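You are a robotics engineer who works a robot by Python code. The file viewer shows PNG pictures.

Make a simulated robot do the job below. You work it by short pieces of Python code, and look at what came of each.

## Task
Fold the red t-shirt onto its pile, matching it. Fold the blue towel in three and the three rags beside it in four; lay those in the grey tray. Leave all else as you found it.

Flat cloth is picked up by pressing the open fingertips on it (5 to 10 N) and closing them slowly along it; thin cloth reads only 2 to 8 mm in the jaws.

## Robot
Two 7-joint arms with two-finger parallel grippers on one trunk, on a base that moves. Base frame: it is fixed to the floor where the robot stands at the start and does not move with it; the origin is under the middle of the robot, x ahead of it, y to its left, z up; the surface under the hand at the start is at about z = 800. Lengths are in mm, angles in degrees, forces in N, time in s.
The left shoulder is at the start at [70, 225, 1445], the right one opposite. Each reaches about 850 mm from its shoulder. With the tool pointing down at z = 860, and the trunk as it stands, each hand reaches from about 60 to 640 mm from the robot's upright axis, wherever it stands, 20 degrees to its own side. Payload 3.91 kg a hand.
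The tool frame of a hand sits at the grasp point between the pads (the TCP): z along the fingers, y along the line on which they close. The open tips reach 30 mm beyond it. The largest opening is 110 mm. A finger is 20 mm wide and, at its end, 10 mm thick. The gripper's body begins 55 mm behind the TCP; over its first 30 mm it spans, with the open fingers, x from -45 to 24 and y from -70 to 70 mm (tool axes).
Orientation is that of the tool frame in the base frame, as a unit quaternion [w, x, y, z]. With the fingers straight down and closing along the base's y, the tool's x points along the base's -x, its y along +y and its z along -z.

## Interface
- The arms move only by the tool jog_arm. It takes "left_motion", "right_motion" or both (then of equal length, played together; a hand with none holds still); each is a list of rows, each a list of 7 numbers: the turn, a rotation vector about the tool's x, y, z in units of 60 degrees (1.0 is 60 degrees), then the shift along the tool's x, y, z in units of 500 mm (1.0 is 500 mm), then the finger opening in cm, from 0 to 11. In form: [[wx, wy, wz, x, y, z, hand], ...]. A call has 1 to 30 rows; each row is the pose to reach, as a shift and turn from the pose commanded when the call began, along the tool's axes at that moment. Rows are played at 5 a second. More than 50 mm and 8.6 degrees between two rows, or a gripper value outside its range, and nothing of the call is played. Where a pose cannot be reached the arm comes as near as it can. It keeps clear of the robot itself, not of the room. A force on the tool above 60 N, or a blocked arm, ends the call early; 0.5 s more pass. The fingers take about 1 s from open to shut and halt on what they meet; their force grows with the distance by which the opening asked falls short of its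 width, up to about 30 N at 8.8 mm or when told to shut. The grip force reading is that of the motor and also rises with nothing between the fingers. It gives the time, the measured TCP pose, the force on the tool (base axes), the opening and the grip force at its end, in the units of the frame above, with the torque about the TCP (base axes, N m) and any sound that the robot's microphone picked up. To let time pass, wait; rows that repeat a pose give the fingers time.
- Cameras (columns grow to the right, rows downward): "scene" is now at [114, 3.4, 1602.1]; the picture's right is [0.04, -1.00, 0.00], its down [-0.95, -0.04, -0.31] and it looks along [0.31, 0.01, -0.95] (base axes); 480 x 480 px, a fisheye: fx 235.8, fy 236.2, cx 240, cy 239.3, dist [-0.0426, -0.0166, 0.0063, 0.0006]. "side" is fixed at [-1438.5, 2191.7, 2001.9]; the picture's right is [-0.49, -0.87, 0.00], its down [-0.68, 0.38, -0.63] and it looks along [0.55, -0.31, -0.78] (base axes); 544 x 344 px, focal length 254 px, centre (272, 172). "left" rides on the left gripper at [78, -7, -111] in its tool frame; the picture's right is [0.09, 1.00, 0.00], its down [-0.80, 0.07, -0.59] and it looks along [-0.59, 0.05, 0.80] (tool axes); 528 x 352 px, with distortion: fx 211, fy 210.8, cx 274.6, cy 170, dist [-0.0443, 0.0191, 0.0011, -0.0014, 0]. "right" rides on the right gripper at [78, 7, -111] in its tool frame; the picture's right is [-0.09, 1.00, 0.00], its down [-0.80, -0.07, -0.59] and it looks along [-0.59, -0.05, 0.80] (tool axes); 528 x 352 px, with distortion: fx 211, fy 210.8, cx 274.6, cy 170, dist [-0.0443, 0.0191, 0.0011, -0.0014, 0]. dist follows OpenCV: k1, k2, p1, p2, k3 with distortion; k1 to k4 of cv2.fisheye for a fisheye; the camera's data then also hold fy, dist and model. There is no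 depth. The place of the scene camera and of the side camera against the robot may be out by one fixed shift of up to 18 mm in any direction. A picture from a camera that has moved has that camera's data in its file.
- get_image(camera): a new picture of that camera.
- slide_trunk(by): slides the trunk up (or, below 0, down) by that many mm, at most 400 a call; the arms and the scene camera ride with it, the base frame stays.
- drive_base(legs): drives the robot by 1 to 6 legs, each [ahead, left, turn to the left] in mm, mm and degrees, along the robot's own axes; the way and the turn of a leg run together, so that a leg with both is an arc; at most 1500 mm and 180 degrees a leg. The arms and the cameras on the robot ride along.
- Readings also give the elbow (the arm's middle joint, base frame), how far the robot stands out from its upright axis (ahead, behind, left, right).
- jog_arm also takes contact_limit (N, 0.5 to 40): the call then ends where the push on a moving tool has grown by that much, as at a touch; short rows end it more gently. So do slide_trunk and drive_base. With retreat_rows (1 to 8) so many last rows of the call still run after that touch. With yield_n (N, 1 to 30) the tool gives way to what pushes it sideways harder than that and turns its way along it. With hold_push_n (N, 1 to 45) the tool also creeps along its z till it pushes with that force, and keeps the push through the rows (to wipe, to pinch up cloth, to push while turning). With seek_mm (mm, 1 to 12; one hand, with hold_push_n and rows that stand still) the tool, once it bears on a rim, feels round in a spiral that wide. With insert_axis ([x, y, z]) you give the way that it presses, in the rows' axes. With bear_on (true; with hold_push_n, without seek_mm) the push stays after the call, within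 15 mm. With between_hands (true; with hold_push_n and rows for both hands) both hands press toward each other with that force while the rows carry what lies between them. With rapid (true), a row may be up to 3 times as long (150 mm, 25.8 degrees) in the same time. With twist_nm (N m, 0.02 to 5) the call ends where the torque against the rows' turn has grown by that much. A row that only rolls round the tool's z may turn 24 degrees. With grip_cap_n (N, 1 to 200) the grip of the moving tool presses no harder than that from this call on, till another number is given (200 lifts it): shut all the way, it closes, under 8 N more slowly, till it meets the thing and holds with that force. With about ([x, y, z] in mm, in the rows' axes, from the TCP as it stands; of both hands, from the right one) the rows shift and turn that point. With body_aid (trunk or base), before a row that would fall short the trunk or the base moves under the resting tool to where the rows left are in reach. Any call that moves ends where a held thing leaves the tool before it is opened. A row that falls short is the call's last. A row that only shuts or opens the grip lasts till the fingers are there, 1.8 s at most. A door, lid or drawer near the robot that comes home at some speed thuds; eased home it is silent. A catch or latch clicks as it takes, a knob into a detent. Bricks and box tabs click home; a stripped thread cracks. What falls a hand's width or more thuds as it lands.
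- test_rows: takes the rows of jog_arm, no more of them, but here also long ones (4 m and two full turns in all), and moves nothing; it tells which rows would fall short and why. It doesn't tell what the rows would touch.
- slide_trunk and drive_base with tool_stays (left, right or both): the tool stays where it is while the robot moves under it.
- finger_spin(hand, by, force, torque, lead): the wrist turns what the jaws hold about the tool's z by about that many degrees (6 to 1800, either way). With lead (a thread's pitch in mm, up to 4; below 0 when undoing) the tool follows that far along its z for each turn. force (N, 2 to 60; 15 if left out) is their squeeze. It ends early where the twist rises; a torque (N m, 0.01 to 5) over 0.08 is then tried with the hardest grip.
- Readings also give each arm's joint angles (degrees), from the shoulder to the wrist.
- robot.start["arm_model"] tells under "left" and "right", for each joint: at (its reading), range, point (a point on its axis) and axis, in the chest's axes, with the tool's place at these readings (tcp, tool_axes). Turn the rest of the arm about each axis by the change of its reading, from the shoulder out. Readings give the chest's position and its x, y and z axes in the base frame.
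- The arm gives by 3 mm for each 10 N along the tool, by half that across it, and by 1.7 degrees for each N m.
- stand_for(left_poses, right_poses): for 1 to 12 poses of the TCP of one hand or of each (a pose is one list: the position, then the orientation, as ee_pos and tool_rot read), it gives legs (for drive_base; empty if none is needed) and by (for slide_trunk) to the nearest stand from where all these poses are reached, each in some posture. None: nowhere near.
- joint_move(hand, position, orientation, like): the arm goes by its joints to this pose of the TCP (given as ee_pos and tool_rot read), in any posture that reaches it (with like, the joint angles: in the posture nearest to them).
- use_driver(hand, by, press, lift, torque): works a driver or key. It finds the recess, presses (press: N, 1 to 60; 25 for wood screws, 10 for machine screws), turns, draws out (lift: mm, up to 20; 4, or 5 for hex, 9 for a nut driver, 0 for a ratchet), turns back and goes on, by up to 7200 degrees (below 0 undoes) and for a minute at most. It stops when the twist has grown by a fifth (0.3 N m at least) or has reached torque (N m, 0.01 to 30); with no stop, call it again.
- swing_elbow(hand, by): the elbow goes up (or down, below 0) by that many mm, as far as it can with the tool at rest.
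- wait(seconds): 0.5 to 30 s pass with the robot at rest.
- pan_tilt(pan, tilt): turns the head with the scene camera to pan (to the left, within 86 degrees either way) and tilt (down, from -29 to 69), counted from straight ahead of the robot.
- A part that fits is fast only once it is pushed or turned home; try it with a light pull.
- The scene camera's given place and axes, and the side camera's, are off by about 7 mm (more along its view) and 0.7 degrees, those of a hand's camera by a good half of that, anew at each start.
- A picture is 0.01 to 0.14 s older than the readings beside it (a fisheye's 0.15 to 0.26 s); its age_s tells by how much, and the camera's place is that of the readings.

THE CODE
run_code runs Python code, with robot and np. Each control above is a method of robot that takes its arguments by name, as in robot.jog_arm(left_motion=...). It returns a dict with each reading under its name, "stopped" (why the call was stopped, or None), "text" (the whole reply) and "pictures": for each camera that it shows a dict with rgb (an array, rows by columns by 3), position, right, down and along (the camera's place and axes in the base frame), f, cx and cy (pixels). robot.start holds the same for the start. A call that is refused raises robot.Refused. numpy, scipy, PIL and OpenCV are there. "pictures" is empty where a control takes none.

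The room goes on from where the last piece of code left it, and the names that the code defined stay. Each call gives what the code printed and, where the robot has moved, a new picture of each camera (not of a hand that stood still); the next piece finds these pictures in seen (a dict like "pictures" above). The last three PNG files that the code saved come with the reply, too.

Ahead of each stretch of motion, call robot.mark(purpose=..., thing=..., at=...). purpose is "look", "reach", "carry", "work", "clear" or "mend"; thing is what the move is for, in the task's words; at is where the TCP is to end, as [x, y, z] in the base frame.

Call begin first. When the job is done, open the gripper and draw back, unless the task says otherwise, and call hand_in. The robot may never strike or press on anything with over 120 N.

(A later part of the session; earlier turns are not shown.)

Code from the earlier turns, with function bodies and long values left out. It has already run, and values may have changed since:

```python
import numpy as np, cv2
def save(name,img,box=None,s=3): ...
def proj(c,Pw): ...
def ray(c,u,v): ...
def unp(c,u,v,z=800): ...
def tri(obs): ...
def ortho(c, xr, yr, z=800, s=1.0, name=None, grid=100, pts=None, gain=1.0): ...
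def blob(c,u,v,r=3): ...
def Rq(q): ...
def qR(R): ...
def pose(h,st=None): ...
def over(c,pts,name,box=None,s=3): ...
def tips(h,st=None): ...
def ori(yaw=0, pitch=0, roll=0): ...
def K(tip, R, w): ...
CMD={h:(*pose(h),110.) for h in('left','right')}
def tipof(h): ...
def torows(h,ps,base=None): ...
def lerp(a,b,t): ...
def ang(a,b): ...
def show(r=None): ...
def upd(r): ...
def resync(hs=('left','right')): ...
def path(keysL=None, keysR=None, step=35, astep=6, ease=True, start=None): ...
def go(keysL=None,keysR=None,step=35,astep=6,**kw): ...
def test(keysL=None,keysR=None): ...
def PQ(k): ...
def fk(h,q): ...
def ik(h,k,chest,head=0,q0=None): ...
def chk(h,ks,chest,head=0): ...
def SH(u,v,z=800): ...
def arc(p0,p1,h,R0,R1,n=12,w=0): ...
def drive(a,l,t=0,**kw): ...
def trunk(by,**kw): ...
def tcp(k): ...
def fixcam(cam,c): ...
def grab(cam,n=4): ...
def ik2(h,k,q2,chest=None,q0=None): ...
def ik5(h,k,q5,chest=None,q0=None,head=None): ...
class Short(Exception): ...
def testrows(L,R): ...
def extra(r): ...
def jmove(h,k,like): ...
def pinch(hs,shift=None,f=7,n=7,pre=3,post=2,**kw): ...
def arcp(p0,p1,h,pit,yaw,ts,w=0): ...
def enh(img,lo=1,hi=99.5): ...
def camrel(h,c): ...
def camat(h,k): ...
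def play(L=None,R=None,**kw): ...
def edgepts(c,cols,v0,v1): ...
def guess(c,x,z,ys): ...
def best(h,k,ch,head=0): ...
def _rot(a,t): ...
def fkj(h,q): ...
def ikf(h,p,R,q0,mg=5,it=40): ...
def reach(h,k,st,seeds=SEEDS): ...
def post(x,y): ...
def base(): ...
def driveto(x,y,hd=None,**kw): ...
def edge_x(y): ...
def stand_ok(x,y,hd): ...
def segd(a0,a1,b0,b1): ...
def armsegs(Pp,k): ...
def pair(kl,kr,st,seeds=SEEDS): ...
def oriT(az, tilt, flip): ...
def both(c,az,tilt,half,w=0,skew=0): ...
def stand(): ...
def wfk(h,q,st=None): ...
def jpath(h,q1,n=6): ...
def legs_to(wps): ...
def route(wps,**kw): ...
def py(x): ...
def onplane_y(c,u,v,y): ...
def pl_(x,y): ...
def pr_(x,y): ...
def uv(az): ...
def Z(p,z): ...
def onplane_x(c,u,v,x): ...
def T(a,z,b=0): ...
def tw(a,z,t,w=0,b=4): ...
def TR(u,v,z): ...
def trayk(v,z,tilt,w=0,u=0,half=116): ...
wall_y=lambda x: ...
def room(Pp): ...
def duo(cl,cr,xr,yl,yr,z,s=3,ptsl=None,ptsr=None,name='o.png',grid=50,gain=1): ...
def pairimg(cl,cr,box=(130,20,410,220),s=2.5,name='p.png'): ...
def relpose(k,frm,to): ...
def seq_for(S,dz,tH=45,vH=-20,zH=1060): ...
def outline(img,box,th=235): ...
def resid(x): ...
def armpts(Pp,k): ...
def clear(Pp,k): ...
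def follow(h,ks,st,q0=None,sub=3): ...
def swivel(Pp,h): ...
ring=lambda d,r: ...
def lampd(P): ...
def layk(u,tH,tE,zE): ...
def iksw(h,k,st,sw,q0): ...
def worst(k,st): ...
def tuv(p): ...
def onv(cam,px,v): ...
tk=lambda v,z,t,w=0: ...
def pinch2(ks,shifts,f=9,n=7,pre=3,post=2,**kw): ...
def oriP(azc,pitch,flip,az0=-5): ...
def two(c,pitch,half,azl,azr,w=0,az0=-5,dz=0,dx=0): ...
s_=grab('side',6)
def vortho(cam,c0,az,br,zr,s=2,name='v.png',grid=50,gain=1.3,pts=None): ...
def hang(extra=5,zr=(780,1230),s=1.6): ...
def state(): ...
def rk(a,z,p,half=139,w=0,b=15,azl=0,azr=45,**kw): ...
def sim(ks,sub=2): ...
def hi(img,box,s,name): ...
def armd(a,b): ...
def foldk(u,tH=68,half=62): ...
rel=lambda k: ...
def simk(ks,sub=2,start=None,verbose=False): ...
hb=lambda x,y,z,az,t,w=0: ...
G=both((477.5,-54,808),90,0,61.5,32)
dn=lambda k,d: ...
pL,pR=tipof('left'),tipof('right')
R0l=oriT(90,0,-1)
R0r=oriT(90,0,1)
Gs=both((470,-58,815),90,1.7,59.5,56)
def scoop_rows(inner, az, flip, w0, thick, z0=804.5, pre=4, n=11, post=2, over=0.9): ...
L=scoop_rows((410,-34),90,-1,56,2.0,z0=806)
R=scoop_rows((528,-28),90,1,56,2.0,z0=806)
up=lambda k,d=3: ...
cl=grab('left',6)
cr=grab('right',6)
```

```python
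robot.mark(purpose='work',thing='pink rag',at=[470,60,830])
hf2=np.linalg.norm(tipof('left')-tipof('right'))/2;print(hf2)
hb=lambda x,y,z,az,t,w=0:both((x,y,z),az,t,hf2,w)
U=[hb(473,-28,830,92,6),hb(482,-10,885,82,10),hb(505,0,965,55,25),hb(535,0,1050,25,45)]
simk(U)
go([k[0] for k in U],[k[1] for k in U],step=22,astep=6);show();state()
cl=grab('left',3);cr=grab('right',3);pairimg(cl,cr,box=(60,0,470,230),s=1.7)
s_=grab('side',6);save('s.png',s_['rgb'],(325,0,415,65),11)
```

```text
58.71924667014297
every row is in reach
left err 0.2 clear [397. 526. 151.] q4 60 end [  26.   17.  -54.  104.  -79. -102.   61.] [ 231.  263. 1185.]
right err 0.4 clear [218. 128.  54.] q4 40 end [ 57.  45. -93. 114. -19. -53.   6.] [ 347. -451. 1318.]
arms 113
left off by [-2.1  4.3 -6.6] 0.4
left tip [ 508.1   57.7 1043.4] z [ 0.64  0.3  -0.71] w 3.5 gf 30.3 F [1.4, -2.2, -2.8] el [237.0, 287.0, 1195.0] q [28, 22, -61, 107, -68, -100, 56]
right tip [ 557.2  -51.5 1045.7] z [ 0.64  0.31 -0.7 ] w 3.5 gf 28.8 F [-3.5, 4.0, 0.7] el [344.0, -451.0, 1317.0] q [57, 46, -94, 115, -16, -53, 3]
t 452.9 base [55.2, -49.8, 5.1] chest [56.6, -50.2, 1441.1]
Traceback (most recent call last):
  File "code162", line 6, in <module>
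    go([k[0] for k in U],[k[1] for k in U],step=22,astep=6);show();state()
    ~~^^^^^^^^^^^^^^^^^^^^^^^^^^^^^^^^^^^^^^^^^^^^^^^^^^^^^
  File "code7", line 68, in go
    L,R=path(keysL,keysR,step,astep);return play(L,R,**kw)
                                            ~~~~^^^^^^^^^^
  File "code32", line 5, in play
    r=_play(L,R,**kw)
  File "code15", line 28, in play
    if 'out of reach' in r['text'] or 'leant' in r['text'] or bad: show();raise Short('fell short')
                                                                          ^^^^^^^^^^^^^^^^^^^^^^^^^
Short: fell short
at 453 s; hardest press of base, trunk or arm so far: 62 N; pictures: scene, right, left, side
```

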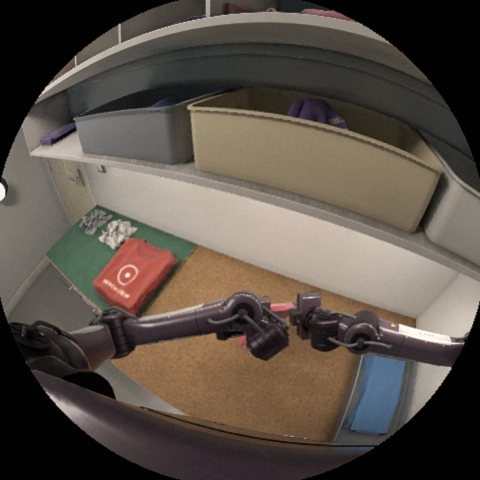

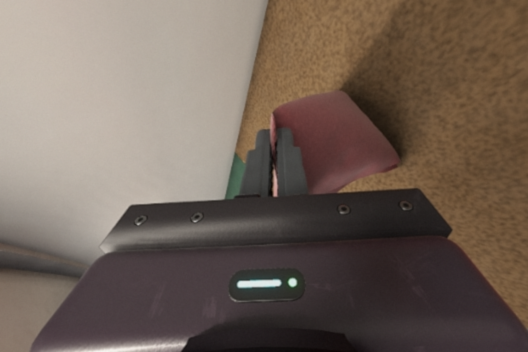

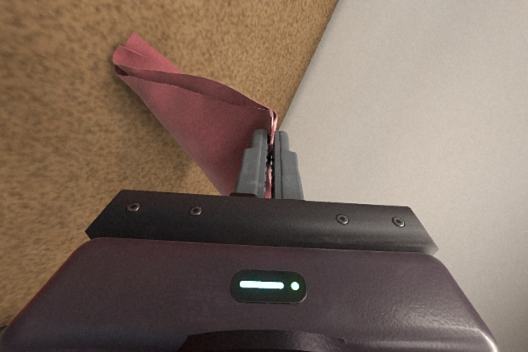

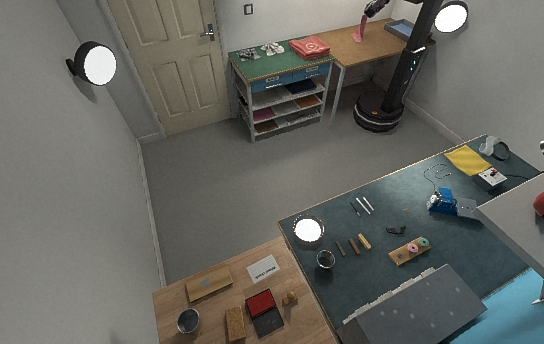

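```python
resync();robot.mark(purpose='work',thing='pink rag',at=[470,130,830])
driveto(-70,90,-5);show();state()
hk=lambda a,z,t,w=0,b=-20,az=-5,half=None:both(T(a,z,b),az,t,half or hf2,w)
U=[hk(185,1100,55,az=3),hk(175,1135,62)]
simk(U,verbose=True)
```

```text
left tip [ 392.7  116.4 1043.4] z [ 0.68  0.19 -0.71] w 3.5 gf 29.5 F [0.4, -2.9, -0.9] el [167.0, 389.0, 1195.0] q [28, 22, -61, 107, -68, -100, 56]
right tip [ 422.     0.  1046.6] z [ 0.68  0.19 -0.7 ] w 3.5 gf 29.5 F [-0.7, 4.7, 1.3] el [142.0, -356.0, 1317.0] q [57, 46, -94, 115, -16, -53, 3]
t 455.5 base [-72.3, 88.7, -5.3] chest [-71.2, 90.6, 1441.2]
left clear [427. 655. 244.]
right clear [108. 205. 245.]
every row is in reach
left err 0.4 clear [428. 656. 181.] q4 106 end [  78.   28. -106.  118.  -66.  -81.   79.] [ 292.  410. 1382.]
     [ 29.  22. -61. 106. -68. -99.  56.] [ 170.  389. 1197.] [428. 656. 243.]
     [ 55.  27. -82. 109. -73. -86.  70.] [ 253.  406. 1286.] [459. 670. 199.]
     [  78.   28. -106.  118.  -66.  -81.   79.] [ 292.  410. 1382.] [481. 684. 181.]
right err 0.4 clear [108. 206. 204.] q4 114 end [  77.   35. -120.  121.   22.  -82.    2.] [ 206. -321. 1375.]
     [ 56.  45. -94. 114. -16. -53.   4.] [ 144. -355. 1317.] [108. 206. 244.]
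     [ 61.  43. -99. 117.   1. -66.   1.] [ 158. -349. 1327.] [125. 214. 210.]
     [  77.   35. -120.  121.   22.  -82.    2.] [ 206. -321. 1375.] [197. 246. 204.]
arms 117
at 456 s; hardest press of base, trunk or arm so far: 62 N; pictures: scene, right, left, side
```

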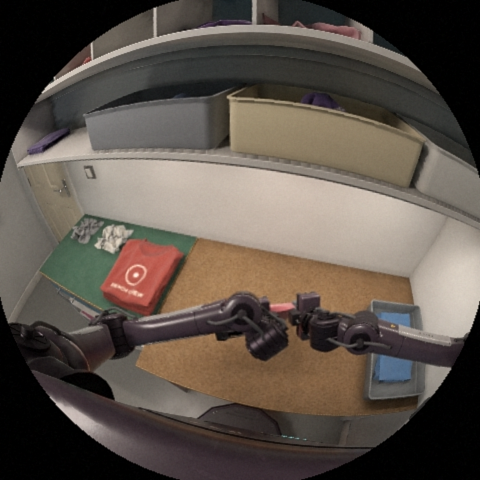

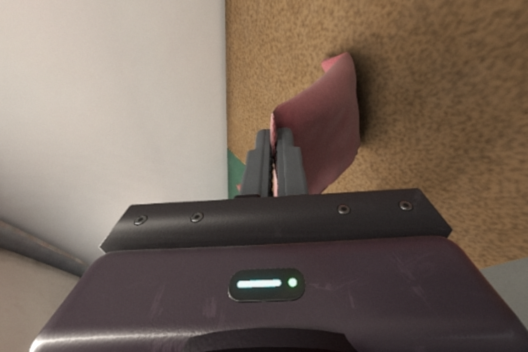

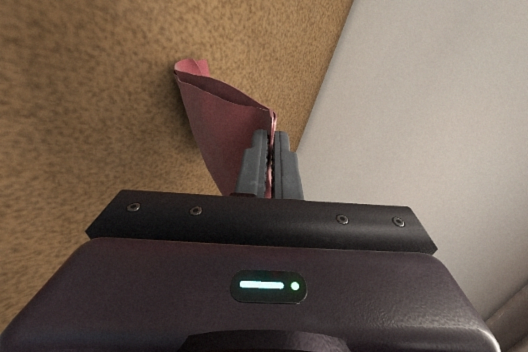

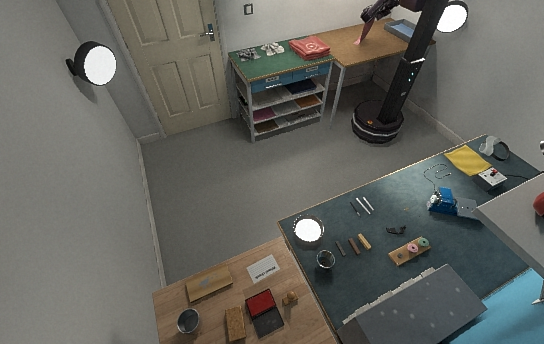

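```python
U=[hk(178,1085,54,az=3),hk(175,1115,60)]
go([k[0] for k in U],[k[1] for k in U],step=20,astep=5);show()
hang(zr=(760,1180))
cl=grab('left',3);cr=grab('right',3);pairimg(cl,cr,box=(60,0,470,230),s=1.7)
```

```text
left tip [ 442.5  106.3 1114.7] z [ 0.86 -0.07 -0.5 ] w 3.5 gf 30.2 F [-0.4, 1.6, -0.5] el [290.0, 413.0, 1382.0] q [79, 29, -109, 117, -58, -79, 73]
right tip [ 431.5   -9.7 1114.5] z [ 0.86 -0.07 -0.5 ] w 3.5 gf 29.2 F [-1.3, 2.5, 1.8] el [203.0, -320.0, 1364.0] q [74, 35, -119, 119, 21, -81, 2]
t 459.1 base [-72.2, 88.6, -5.3] chest [-69.2, 89.7, 1441.1]
at 461 s; hardest press of base, trunk or arm so far: 62 N; pictures: scene, right, left, side, v.png, p.png
```

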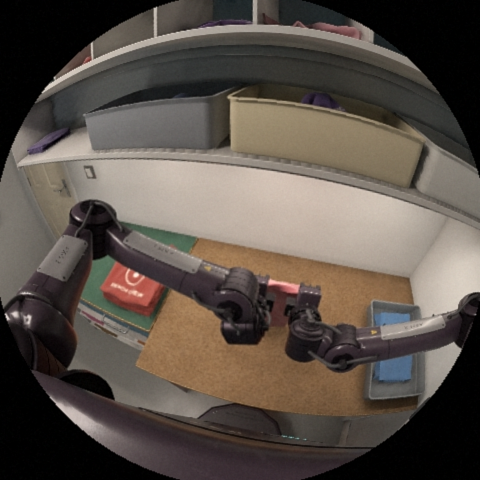

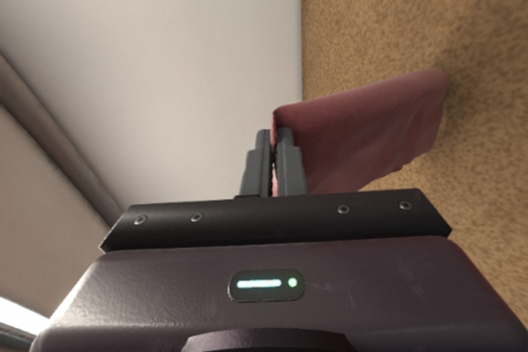

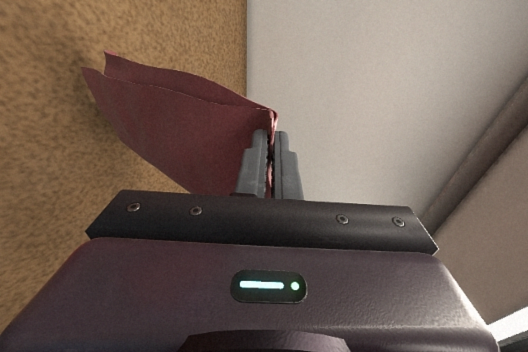

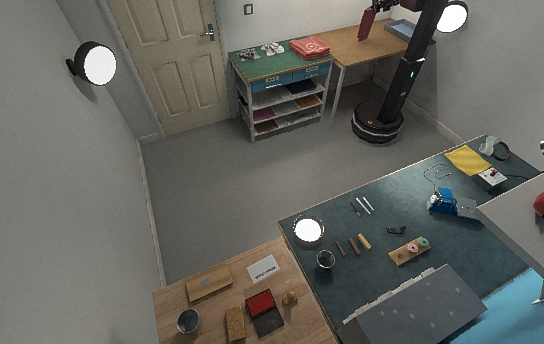

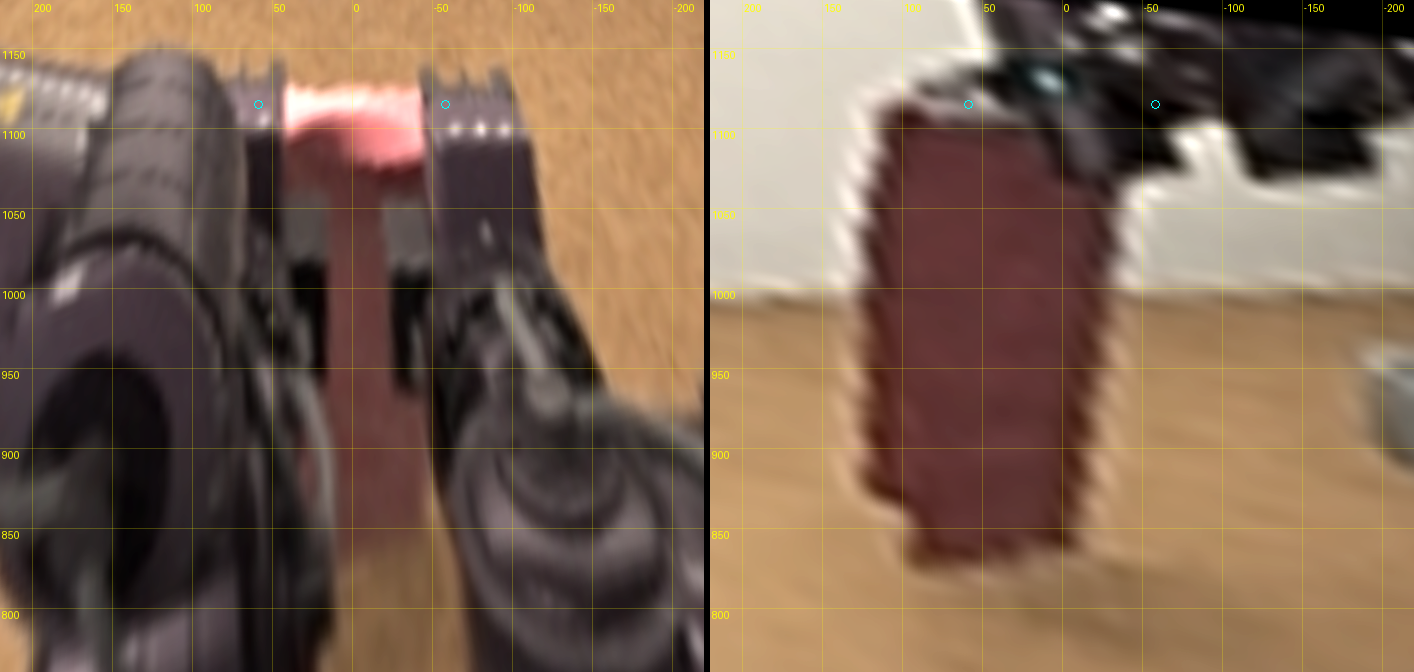

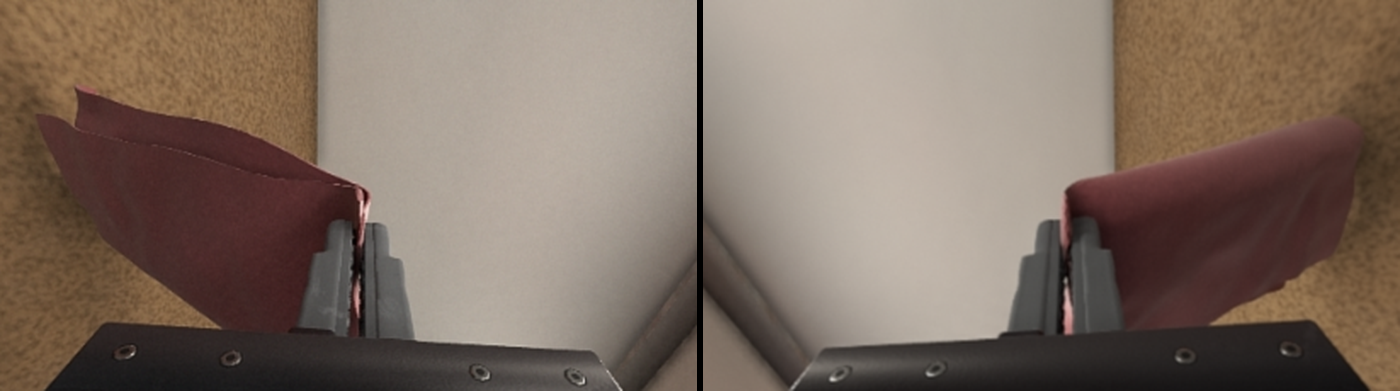

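```python
B=[hk(125,1104,60),hk(105,1094,60),hk(135,1079,58),hk(200,1060,55),hk(258,1020,50),hk(310,962,45),hk(360,895,38)]
simk(B)
go([k[0] for k in B],[k[1] for k in B],step=18,astep=4);show()
c=grab('scene',6);ortho(c,(330,680),(-110,210),z=802,s=2.5,name='a.png',grid=50,gain=1.2,pts=[tipof('left'),tipof('right')])
cl=grab('left',4);cr=grab('right',4);pairimg(cl,cr,box=(0,0,528,260),s=1.35)
```

```text
every row is in reach
left err 0.3 clear [456. 684. 145.] q4 34 end [  69.   -5. -139.   34.  -24.  -11.   60.] [ 285.  244. 1321.]
right err 0.3 clear [111. 244. 166.] q4 35 end [ 50.   3. -76.  35. -15. -34.  -6.] [ 209. -161. 1251.]
arms 116
left tip [626.4  88.6 894.7] z [ 0.61 -0.06 -0.79] w 3.5 gf 29.3 F [-1.5, -0.1, 0.2] el [283.1, 266.0, 1311.0] q [66, 0, -123, 36, -25, -18, 45]
right tip [616.2 -28.4 895.3] z [ 0.61 -0.05 -0.79] w 3.5 gf 28.7 F [-1.0, 2.8, 0.4] el [207.0, -169.0, 1253.0] q [50, 5, -78, 38, -16, -34, -3]
t 466.8 base [-72.2, 88.6, -5.3] chest [-67.4, 89.7, 1441.1]
at 467 s; hardest press of base, trunk or arm so far: 62 N; pictures: scene, right, left, side, a.png, p.png
```

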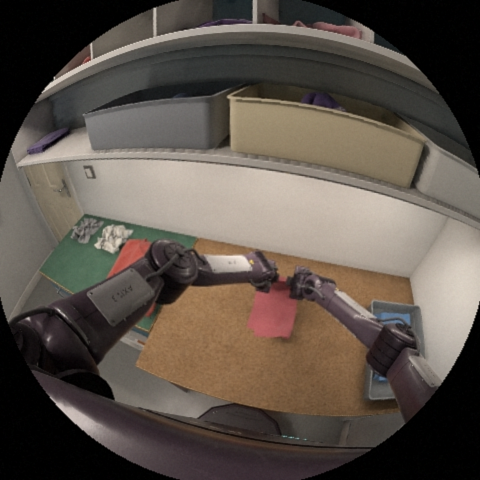

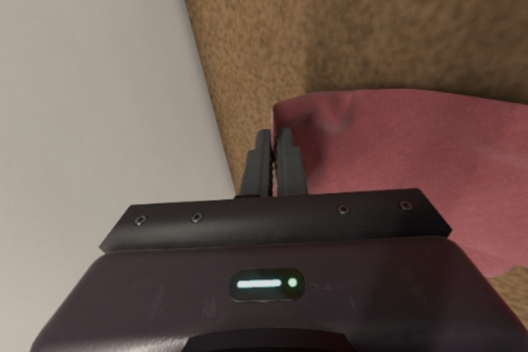

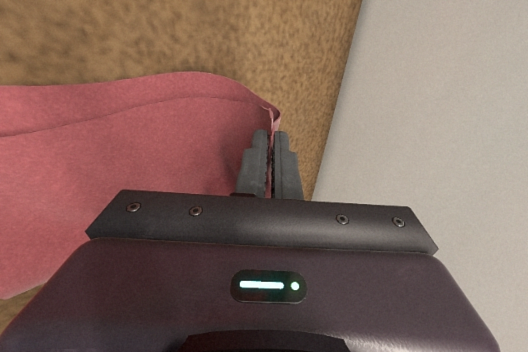

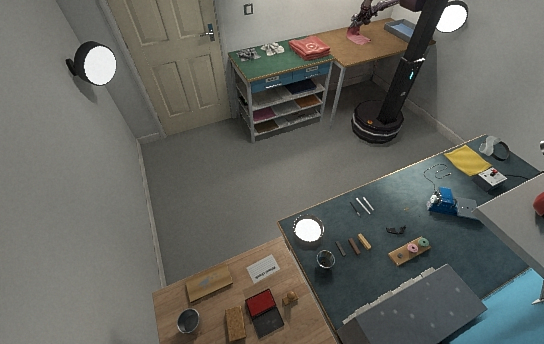

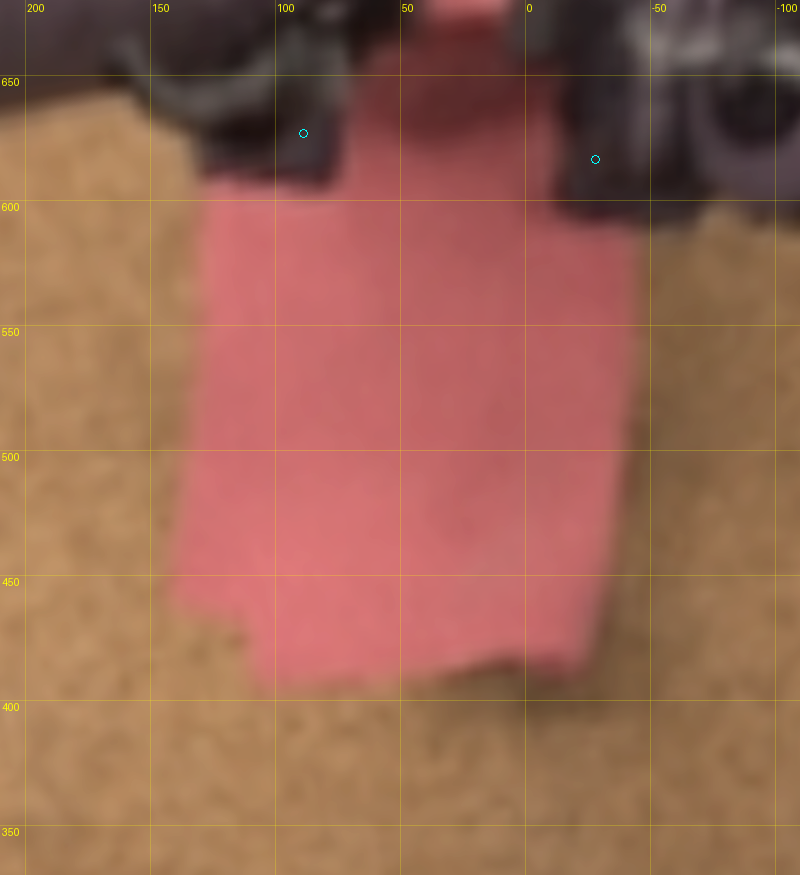

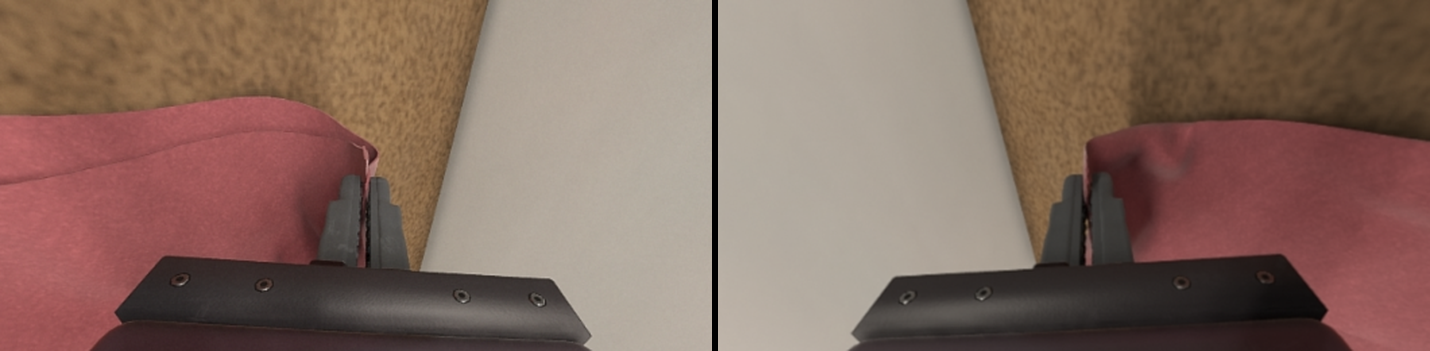

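```python
c=grab('scene',16);s_=grab('side',16)
hi(c['rgb'],(240,275,310,350),13,'a.png');hi(s_['rgb'],(340,20,380,52),24,'s.png')
duo(cl,cr,(380,680),(-70,170),(-70,170),803,s=2.8,gain=1.3,grid=50)
```

```text
at 467 s; hardest press of base, trunk or arm so far: 62 N; pictures: a.png, s.png, o.png
```

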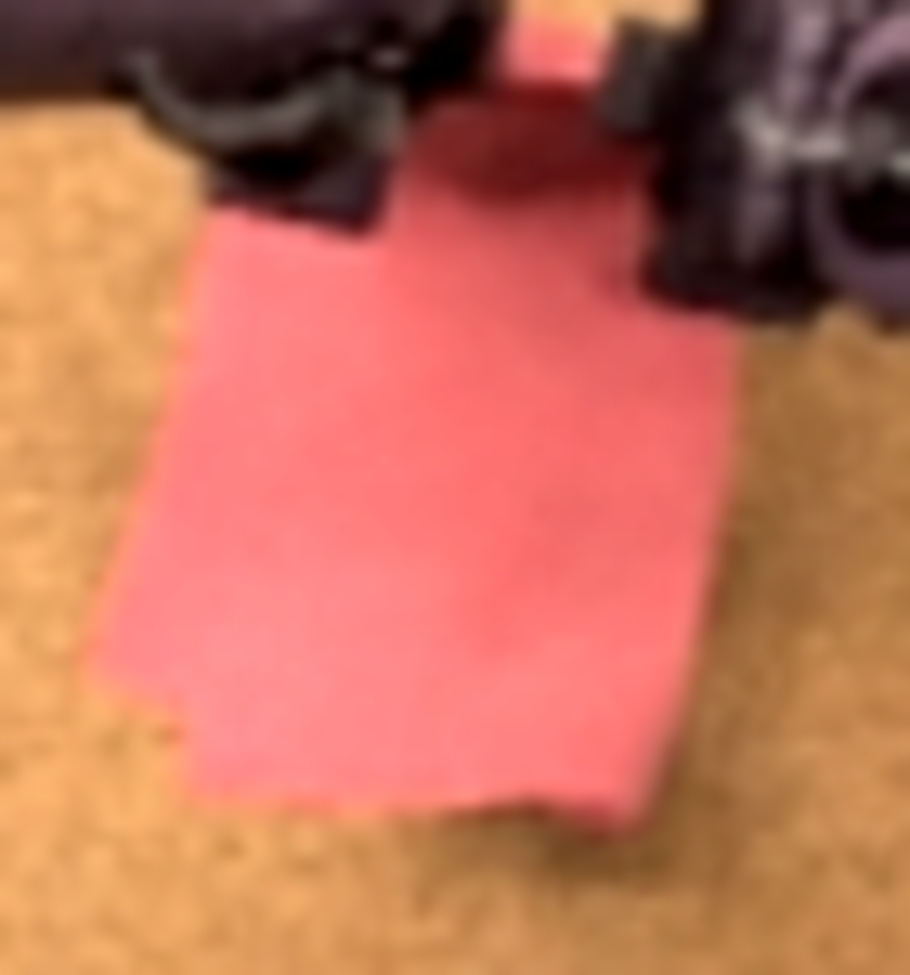

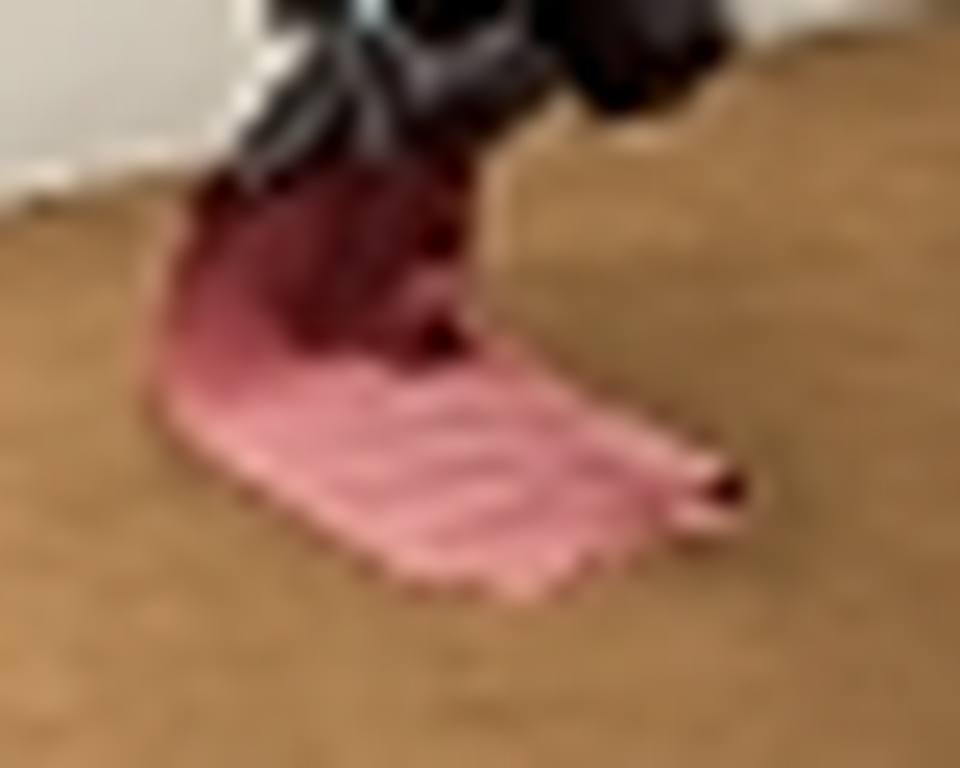

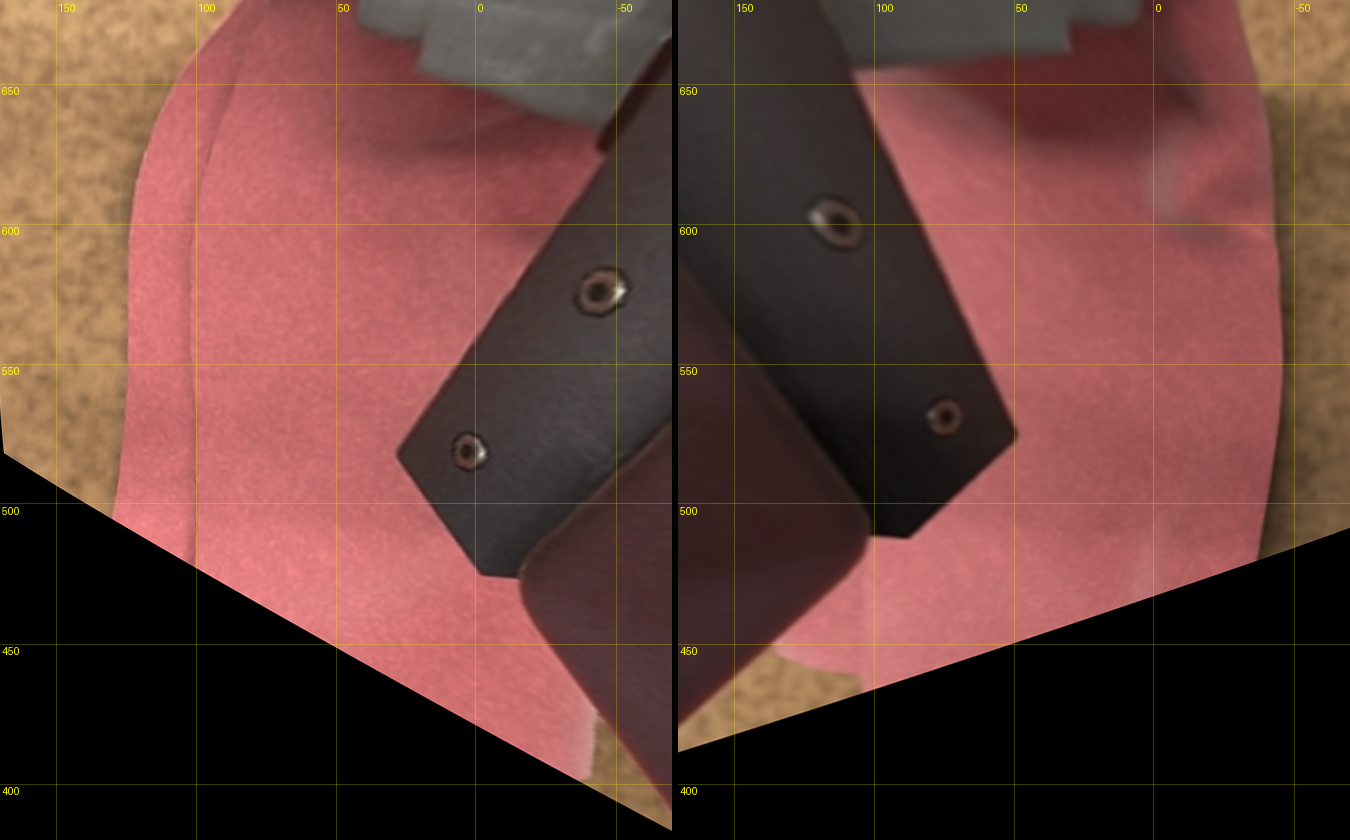

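```python
hp=lambda x,y,z,az,t,w=0:both((x,y,z),az,t,hf2,w)
C=[hp(575,35,884,-4,30),hp(525,40,866,-3,20),hp(492,42,845,-2,10)]
simk(C)
go([k[0] for k in C],[k[1] for k in C],step=18,astep=4);show()
cl=grab('left',4);cr=grab('right',4);pairimg(cl,cr,box=(60,0,470,230),s=1.7)
duo(cl,cr,(370,640),(20,180),(-90,70),804,s=3.5,ptsl=tips('left'),ptsr=tips('right'),gain=1.3,grid=25)
```

```text
every row is in reach
left err 0.2 clear [550. 682. 184.] q4 34 end [  64.    1. -117.   40.  -47.   -5.   49.] [ 284.  269. 1304.]
right err 0.2 clear [184. 377. 233.] q4 36 end [ 47.   4. -65.  36. -47. -39.   1.] [ 203. -163. 1243.]
arms 117
left tip [494.5 102.5 845.5] z [ 0.17 -0.   -0.98] w 3.5 gf 30.1 F [0.4, -0.7, 0.5] el [282.0, 273.0, 1307.0] q [65, 1, -117, 42, -47, -6, 50]
right tip [490.2 -15.9 845. ] z [ 0.17 -0.   -0.98] w 3.5 gf 28.9 F [0.6, 1.8, 0.7] el [198.0, -165.0, 1242.0] q [47, 4, -64, 38, -48, -40, 1]
t 470.0 base [-72.2, 88.6, -5.3] chest [-67.9, 89.7, 1441.1]
at 470 s; hardest press of base, trunk or arm so far: 62 N; pictures: scene, right, left, side, p.png, o.png
```

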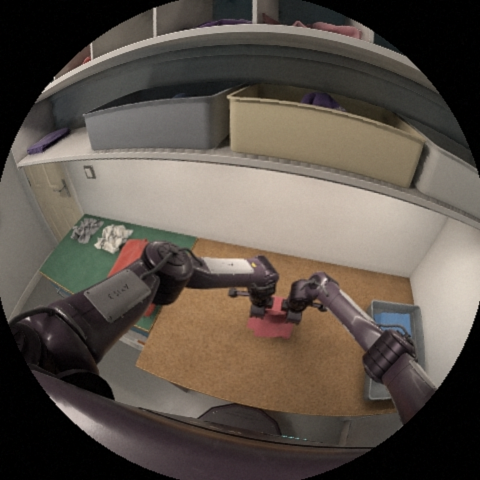

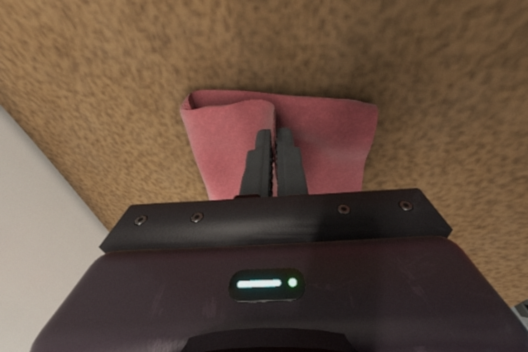

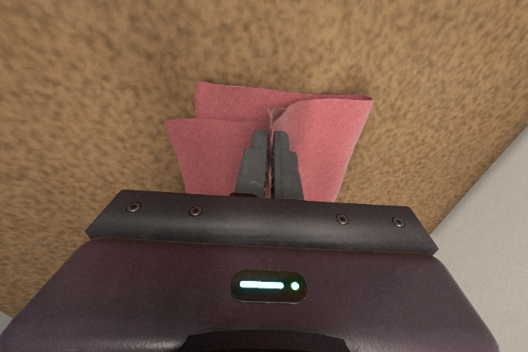

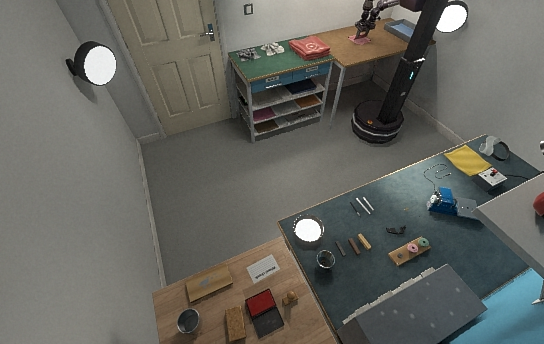

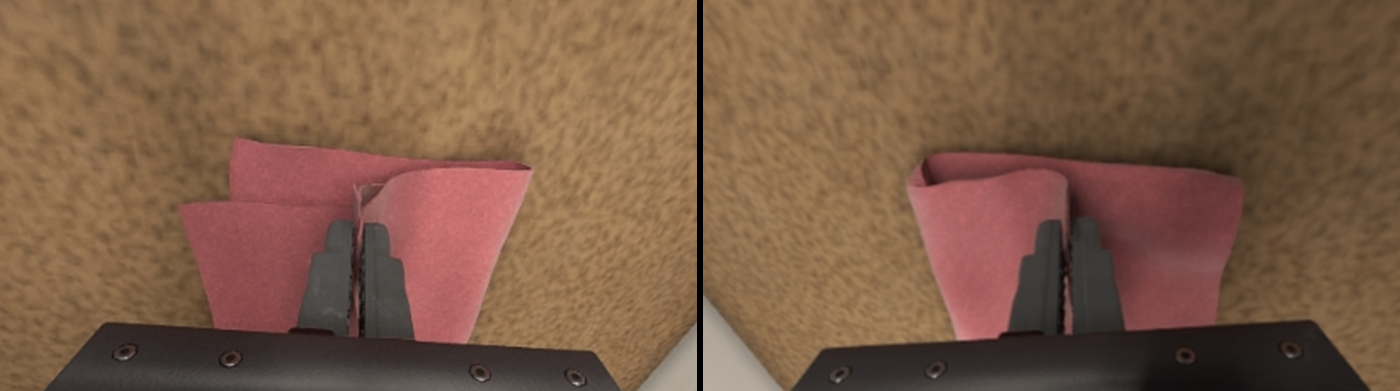

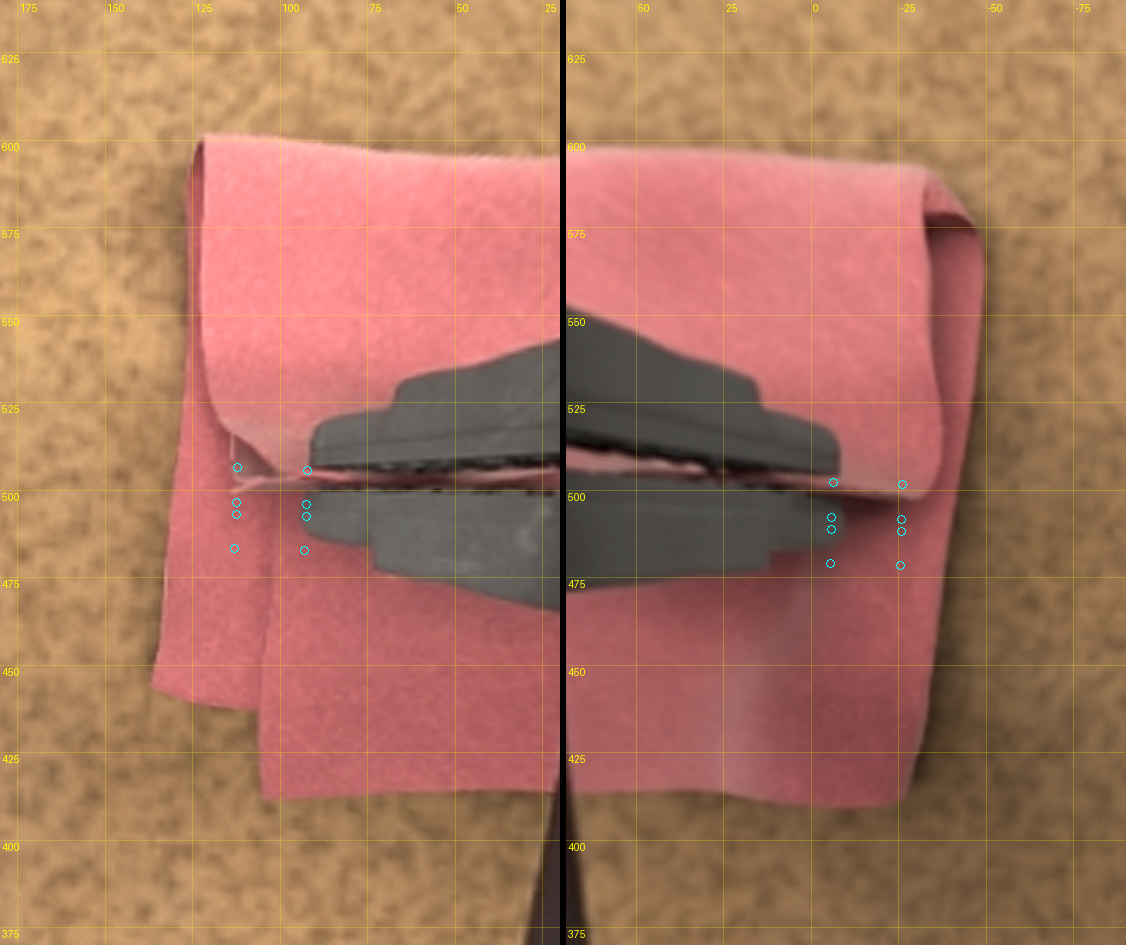

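```python
robot.mark(purpose='work',thing='pink rag',at=[455,105,840])
drive(120,-10,0,tool_stays='both');show();state()
C=[hp(470,45,828,-6,0),hp(452,47.5,812,-9,-14)]
simk(C)
```

```text
left tip [492.9 103.9 846.1] z [ 0.17 -0.   -0.99] w 3.5 gf 30.0 F [0.6, 0.5, -0.6] el [403.0, 331.0, 1316.0] q [67, 16, -119, 77, -46, -24, 64]
right tip [488.5 -14.5 845.1] z [ 0.17 -0.   -0.98] w 3.5 gf 28.9 F [1.0, 0.3, 0.4] el [255.0, -252.0, 1205.0] q [34, 19, -68, 72, -52, -52, 18]
t 473.3 base [45.3, 71.5, -4.9] chest [49.1, 70.0, 1440.4]
left clear [552. 684.  90.]
right clear [172. 318. 236.]
every row is in reach
left err 0.3 clear [553. 683.  91.] q4 46 end [  61.    2. -120.   46.  -58.    9.   47.] [ 393.  259. 1289.]
right err 0.2 clear [174. 320. 216.] q4 38 end [ 38.   3. -56.  38. -71. -44.  19.] [ 288. -175. 1210.]
arms 117
at 473 s; hardest press of base, trunk or arm so far: 62 N; pictures: scene, side
```

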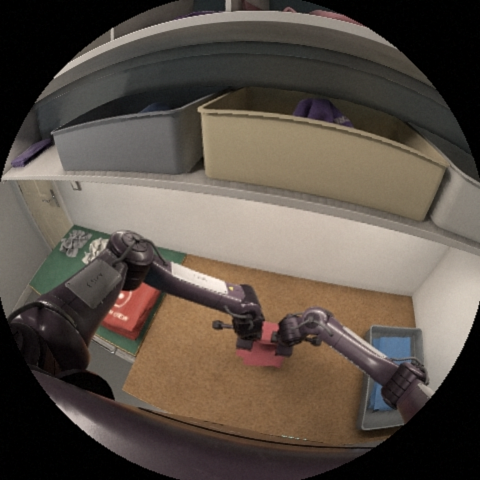

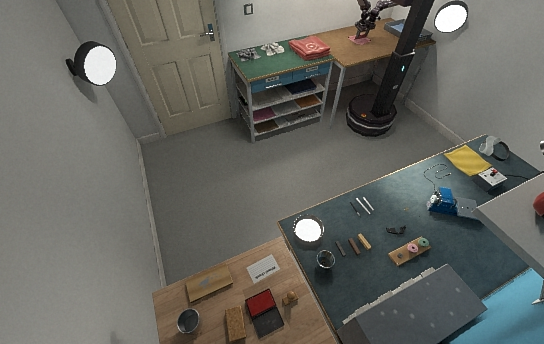

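```python
go([k[0] for k in C],[k[1] for k in C],step=12,astep=4)
robot.mark(purpose='clear',thing='pink rag',at=[440,105,860])
def open_outer(h,az,tilt,ws,w0=3.5):
    f,_=uv(az);cd=f*np.cos(np.radians(tilt))+np.array([0,0,np.sin(np.radians(tilt))]);p,R,_w=CMD[h]
    return [(p-cd*(w-w0)/2,R,w) for w in ws]
ws=(12,22,34,46,52,52)
play(open_outer('left',-9,-14,ws),open_outer('right',-9,-14,ws),grip_cap_n=25);show()
cl=grab('left',4);cr=grab('right',4);pairimg(cl,cr,box=(150,50,400,200),s=2.8)
duo(cl,cr,(370,640),(20,180),(-90,70),806,s=3.5,ptsl=tips('left'),ptsr=tips('right'),gain=1.3,grid=25)
```

```text
left tip [438.8 107.8 817.8] z [-0.24  0.04 -0.97] w 51.8 gf 0.0 F [0.5, 1.2, -0.8] el [394.0, 284.0, 1292.0] q [62, 7, -118, 57, -59, 3, 50]
right tip [420.2  -6.5 817.3] z [-0.24  0.04 -0.97] w 52.4 gf 0.1 F [1.8, 1.3, -0.6] el [268.0, -192.0, 1198.0] q [34, 6, -56, 49, -74, -46, 26]
t 477.5 base [45.3, 71.5, -4.9] chest [49.5, 70.0, 1440.4]
at 478 s; hardest press of base, trunk or arm so far: 62 N; pictures: scene, right, left, side, p.png, o.png
```

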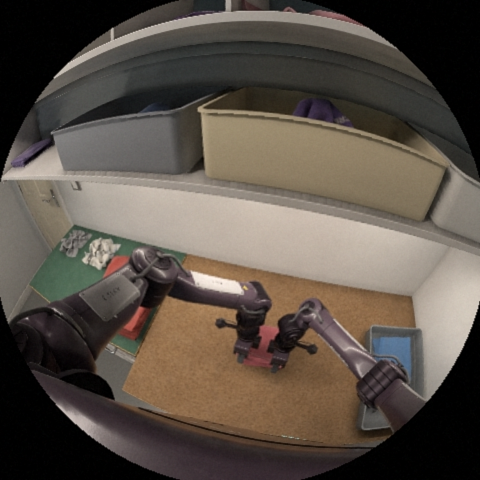

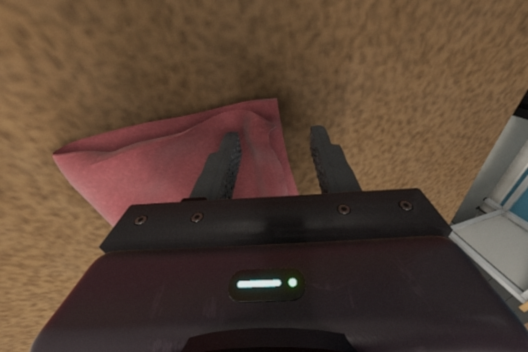

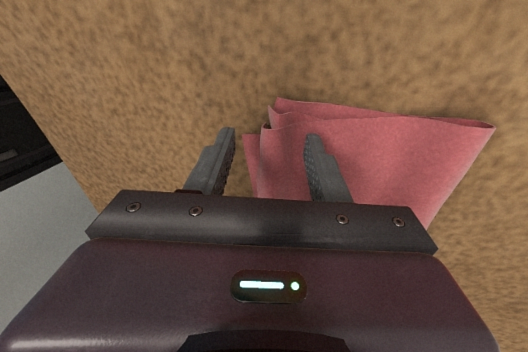

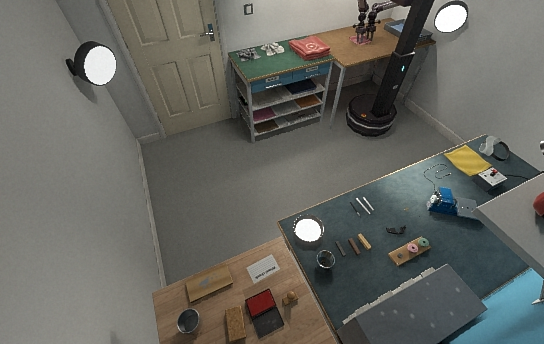

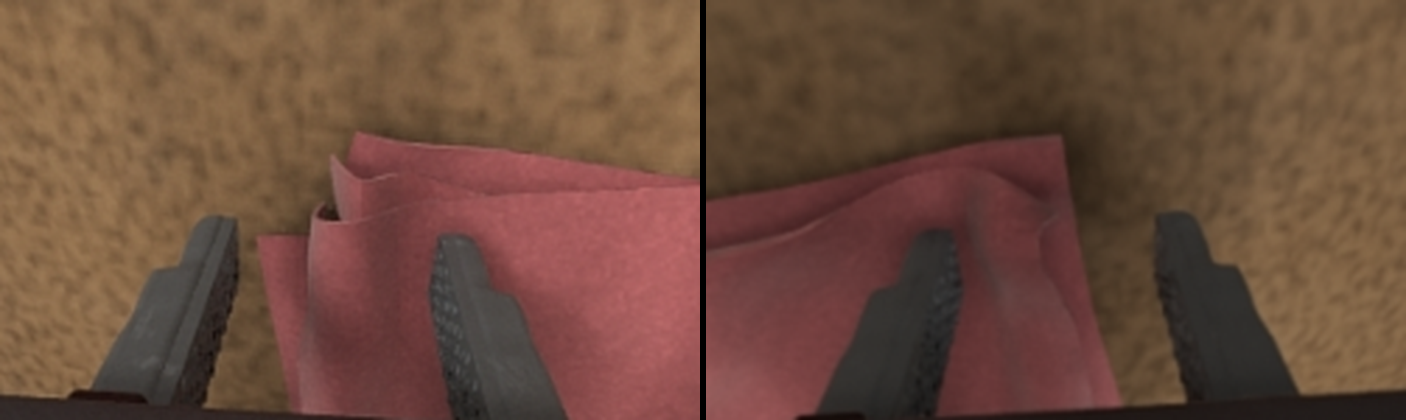

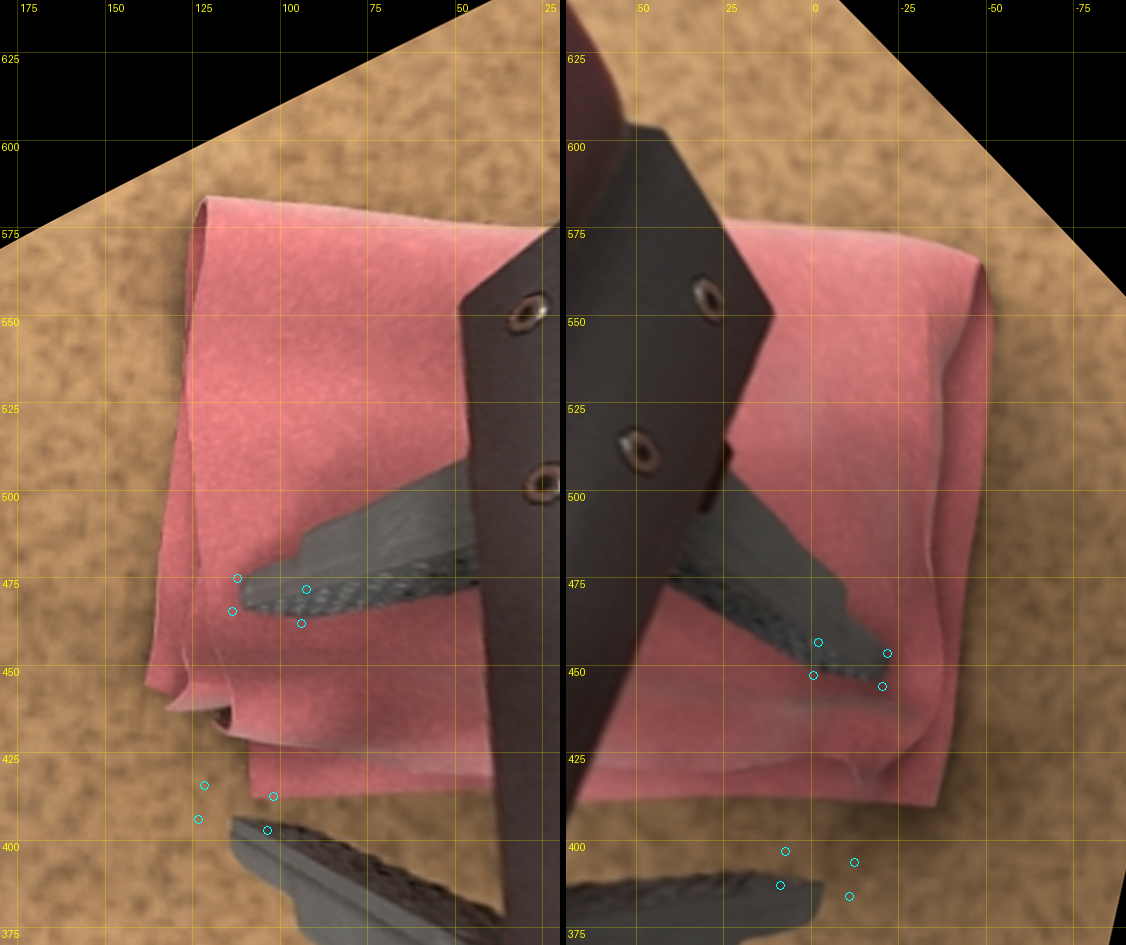

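```python
def layr(u,tH=62,half=62,zt=815): return [trayk(v,z,t,u=u,half=half) for v,z,t in((0,1050,tH),(-95,1010,tH),(-108,zt+160,tH),(-30,zt+110,50),(20,zt+60,38),(65,zt+12,22),(80,zt+16,18))]
QL=[28,34,-15,78,-36,-19,-49];QR=[63,2,-85,72,-19,-89,24];res=[]
for u in (100,-50):
  res=[]
  for hd in (-62,-66,-70,-74,-78):
    for y in (70,100,130,160):
      xm=max(x for x in range(-100,130,2) if stand_ok(x,y,hd))
      for x in (xm,xm-60):
       for zc in (1320,1365):
        st=(x,y,zc,hd);ks=layr(u)
        a=follow('left',[k[0] for k in ks],st,q0=QL,sub=1)
        if max(x_[1] for x_ in a)>3: continue
        b=follow('right',[k[1] for k in ks],st,q0=QR,sub=1)
        e=max(x_[1] for x_ in b)
        if e>25: continue
        C_=np.min([clear(x_[2],x_[3]) for x_ in a+b],0);d=min(armd(x_,y_) for x_,y_ in zip(a,b))
        res.append((int(C_[0]),st,int(e),int(C_[2]),int(d),'q4',int(min(x_[0][3] for x_ in a)),int(min(x_[0][3] for x_ in b)),'q6r',int(min(x_[0][5] for x_ in b)),'q2r',int(min(x_[0][1] for x_ in b))))
  print('u',u)
  for r in sorted(res,key=lambda r:-r[0])[:12]:print('  ',r)
```

```text
u 100
u -50
   (35, (60, 160, 1365, -70), 0, 154, 123, 'q4', 25, 36, 'q6r', -85, 'q2r', -4)
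   (35, (0, 160, 1320, -70), 7, 212, 123, 'q4', 28, 25, 'q6r', -86, 'q2r', -12)
   (35, (56, 160, 1365, -74), 1, 159, 123, 'q4', 35, 25, 'q6r', -82, 'q2r', -12)
   (35, (48, 130, 1365, -78), 14, 160, 123, 'q4', 56, 31, 'q6r', -84, 'q2r', -12)
   (35, (52, 160, 1320, -78), 9, 183, 123, 'q4', 53, 30, 'q6r', -83, 'q2r', -12)
   (34, (56, 160, 1320, -74), 0, 182, 123, 'q4', 46, 37, 'q6r', -86, 'q2r', -8)
   (33, (-2, 130, 1365, -70), 15, 200, 123, 'q4', 35, 25, 'q6r', -86, 'q2r', -12)
   (33, (52, 130, 1365, -74), 0, 160, 123, 'q4', 50, 36, 'q6r', -87, 'q2r', -9)
   (27, (48, 130, 1320, -78), 4, 183, 123, 'q4', 63, 37, 'q6r', -88, 'q2r', -12)
   (26, (46, 100, 1365, -78), 5, 158, 123, 'q4', 65, 37, 'q6r', -89, 'q2r', -12)
   (25, (2, 130, 1365, -66), 0, 175, 123, 'q4', 25, 32, 'q6r', -89, 'q2r', -9)
   (21, (-6, 100, 1365, -70), 7, 201, 123, 'q4', 49, 31, 'q6r', -91, 'q2r', -12)
at 478 s; hardest press of base, trunk or arm so far: 62 N; pictures: none, as the robot has not moved
```

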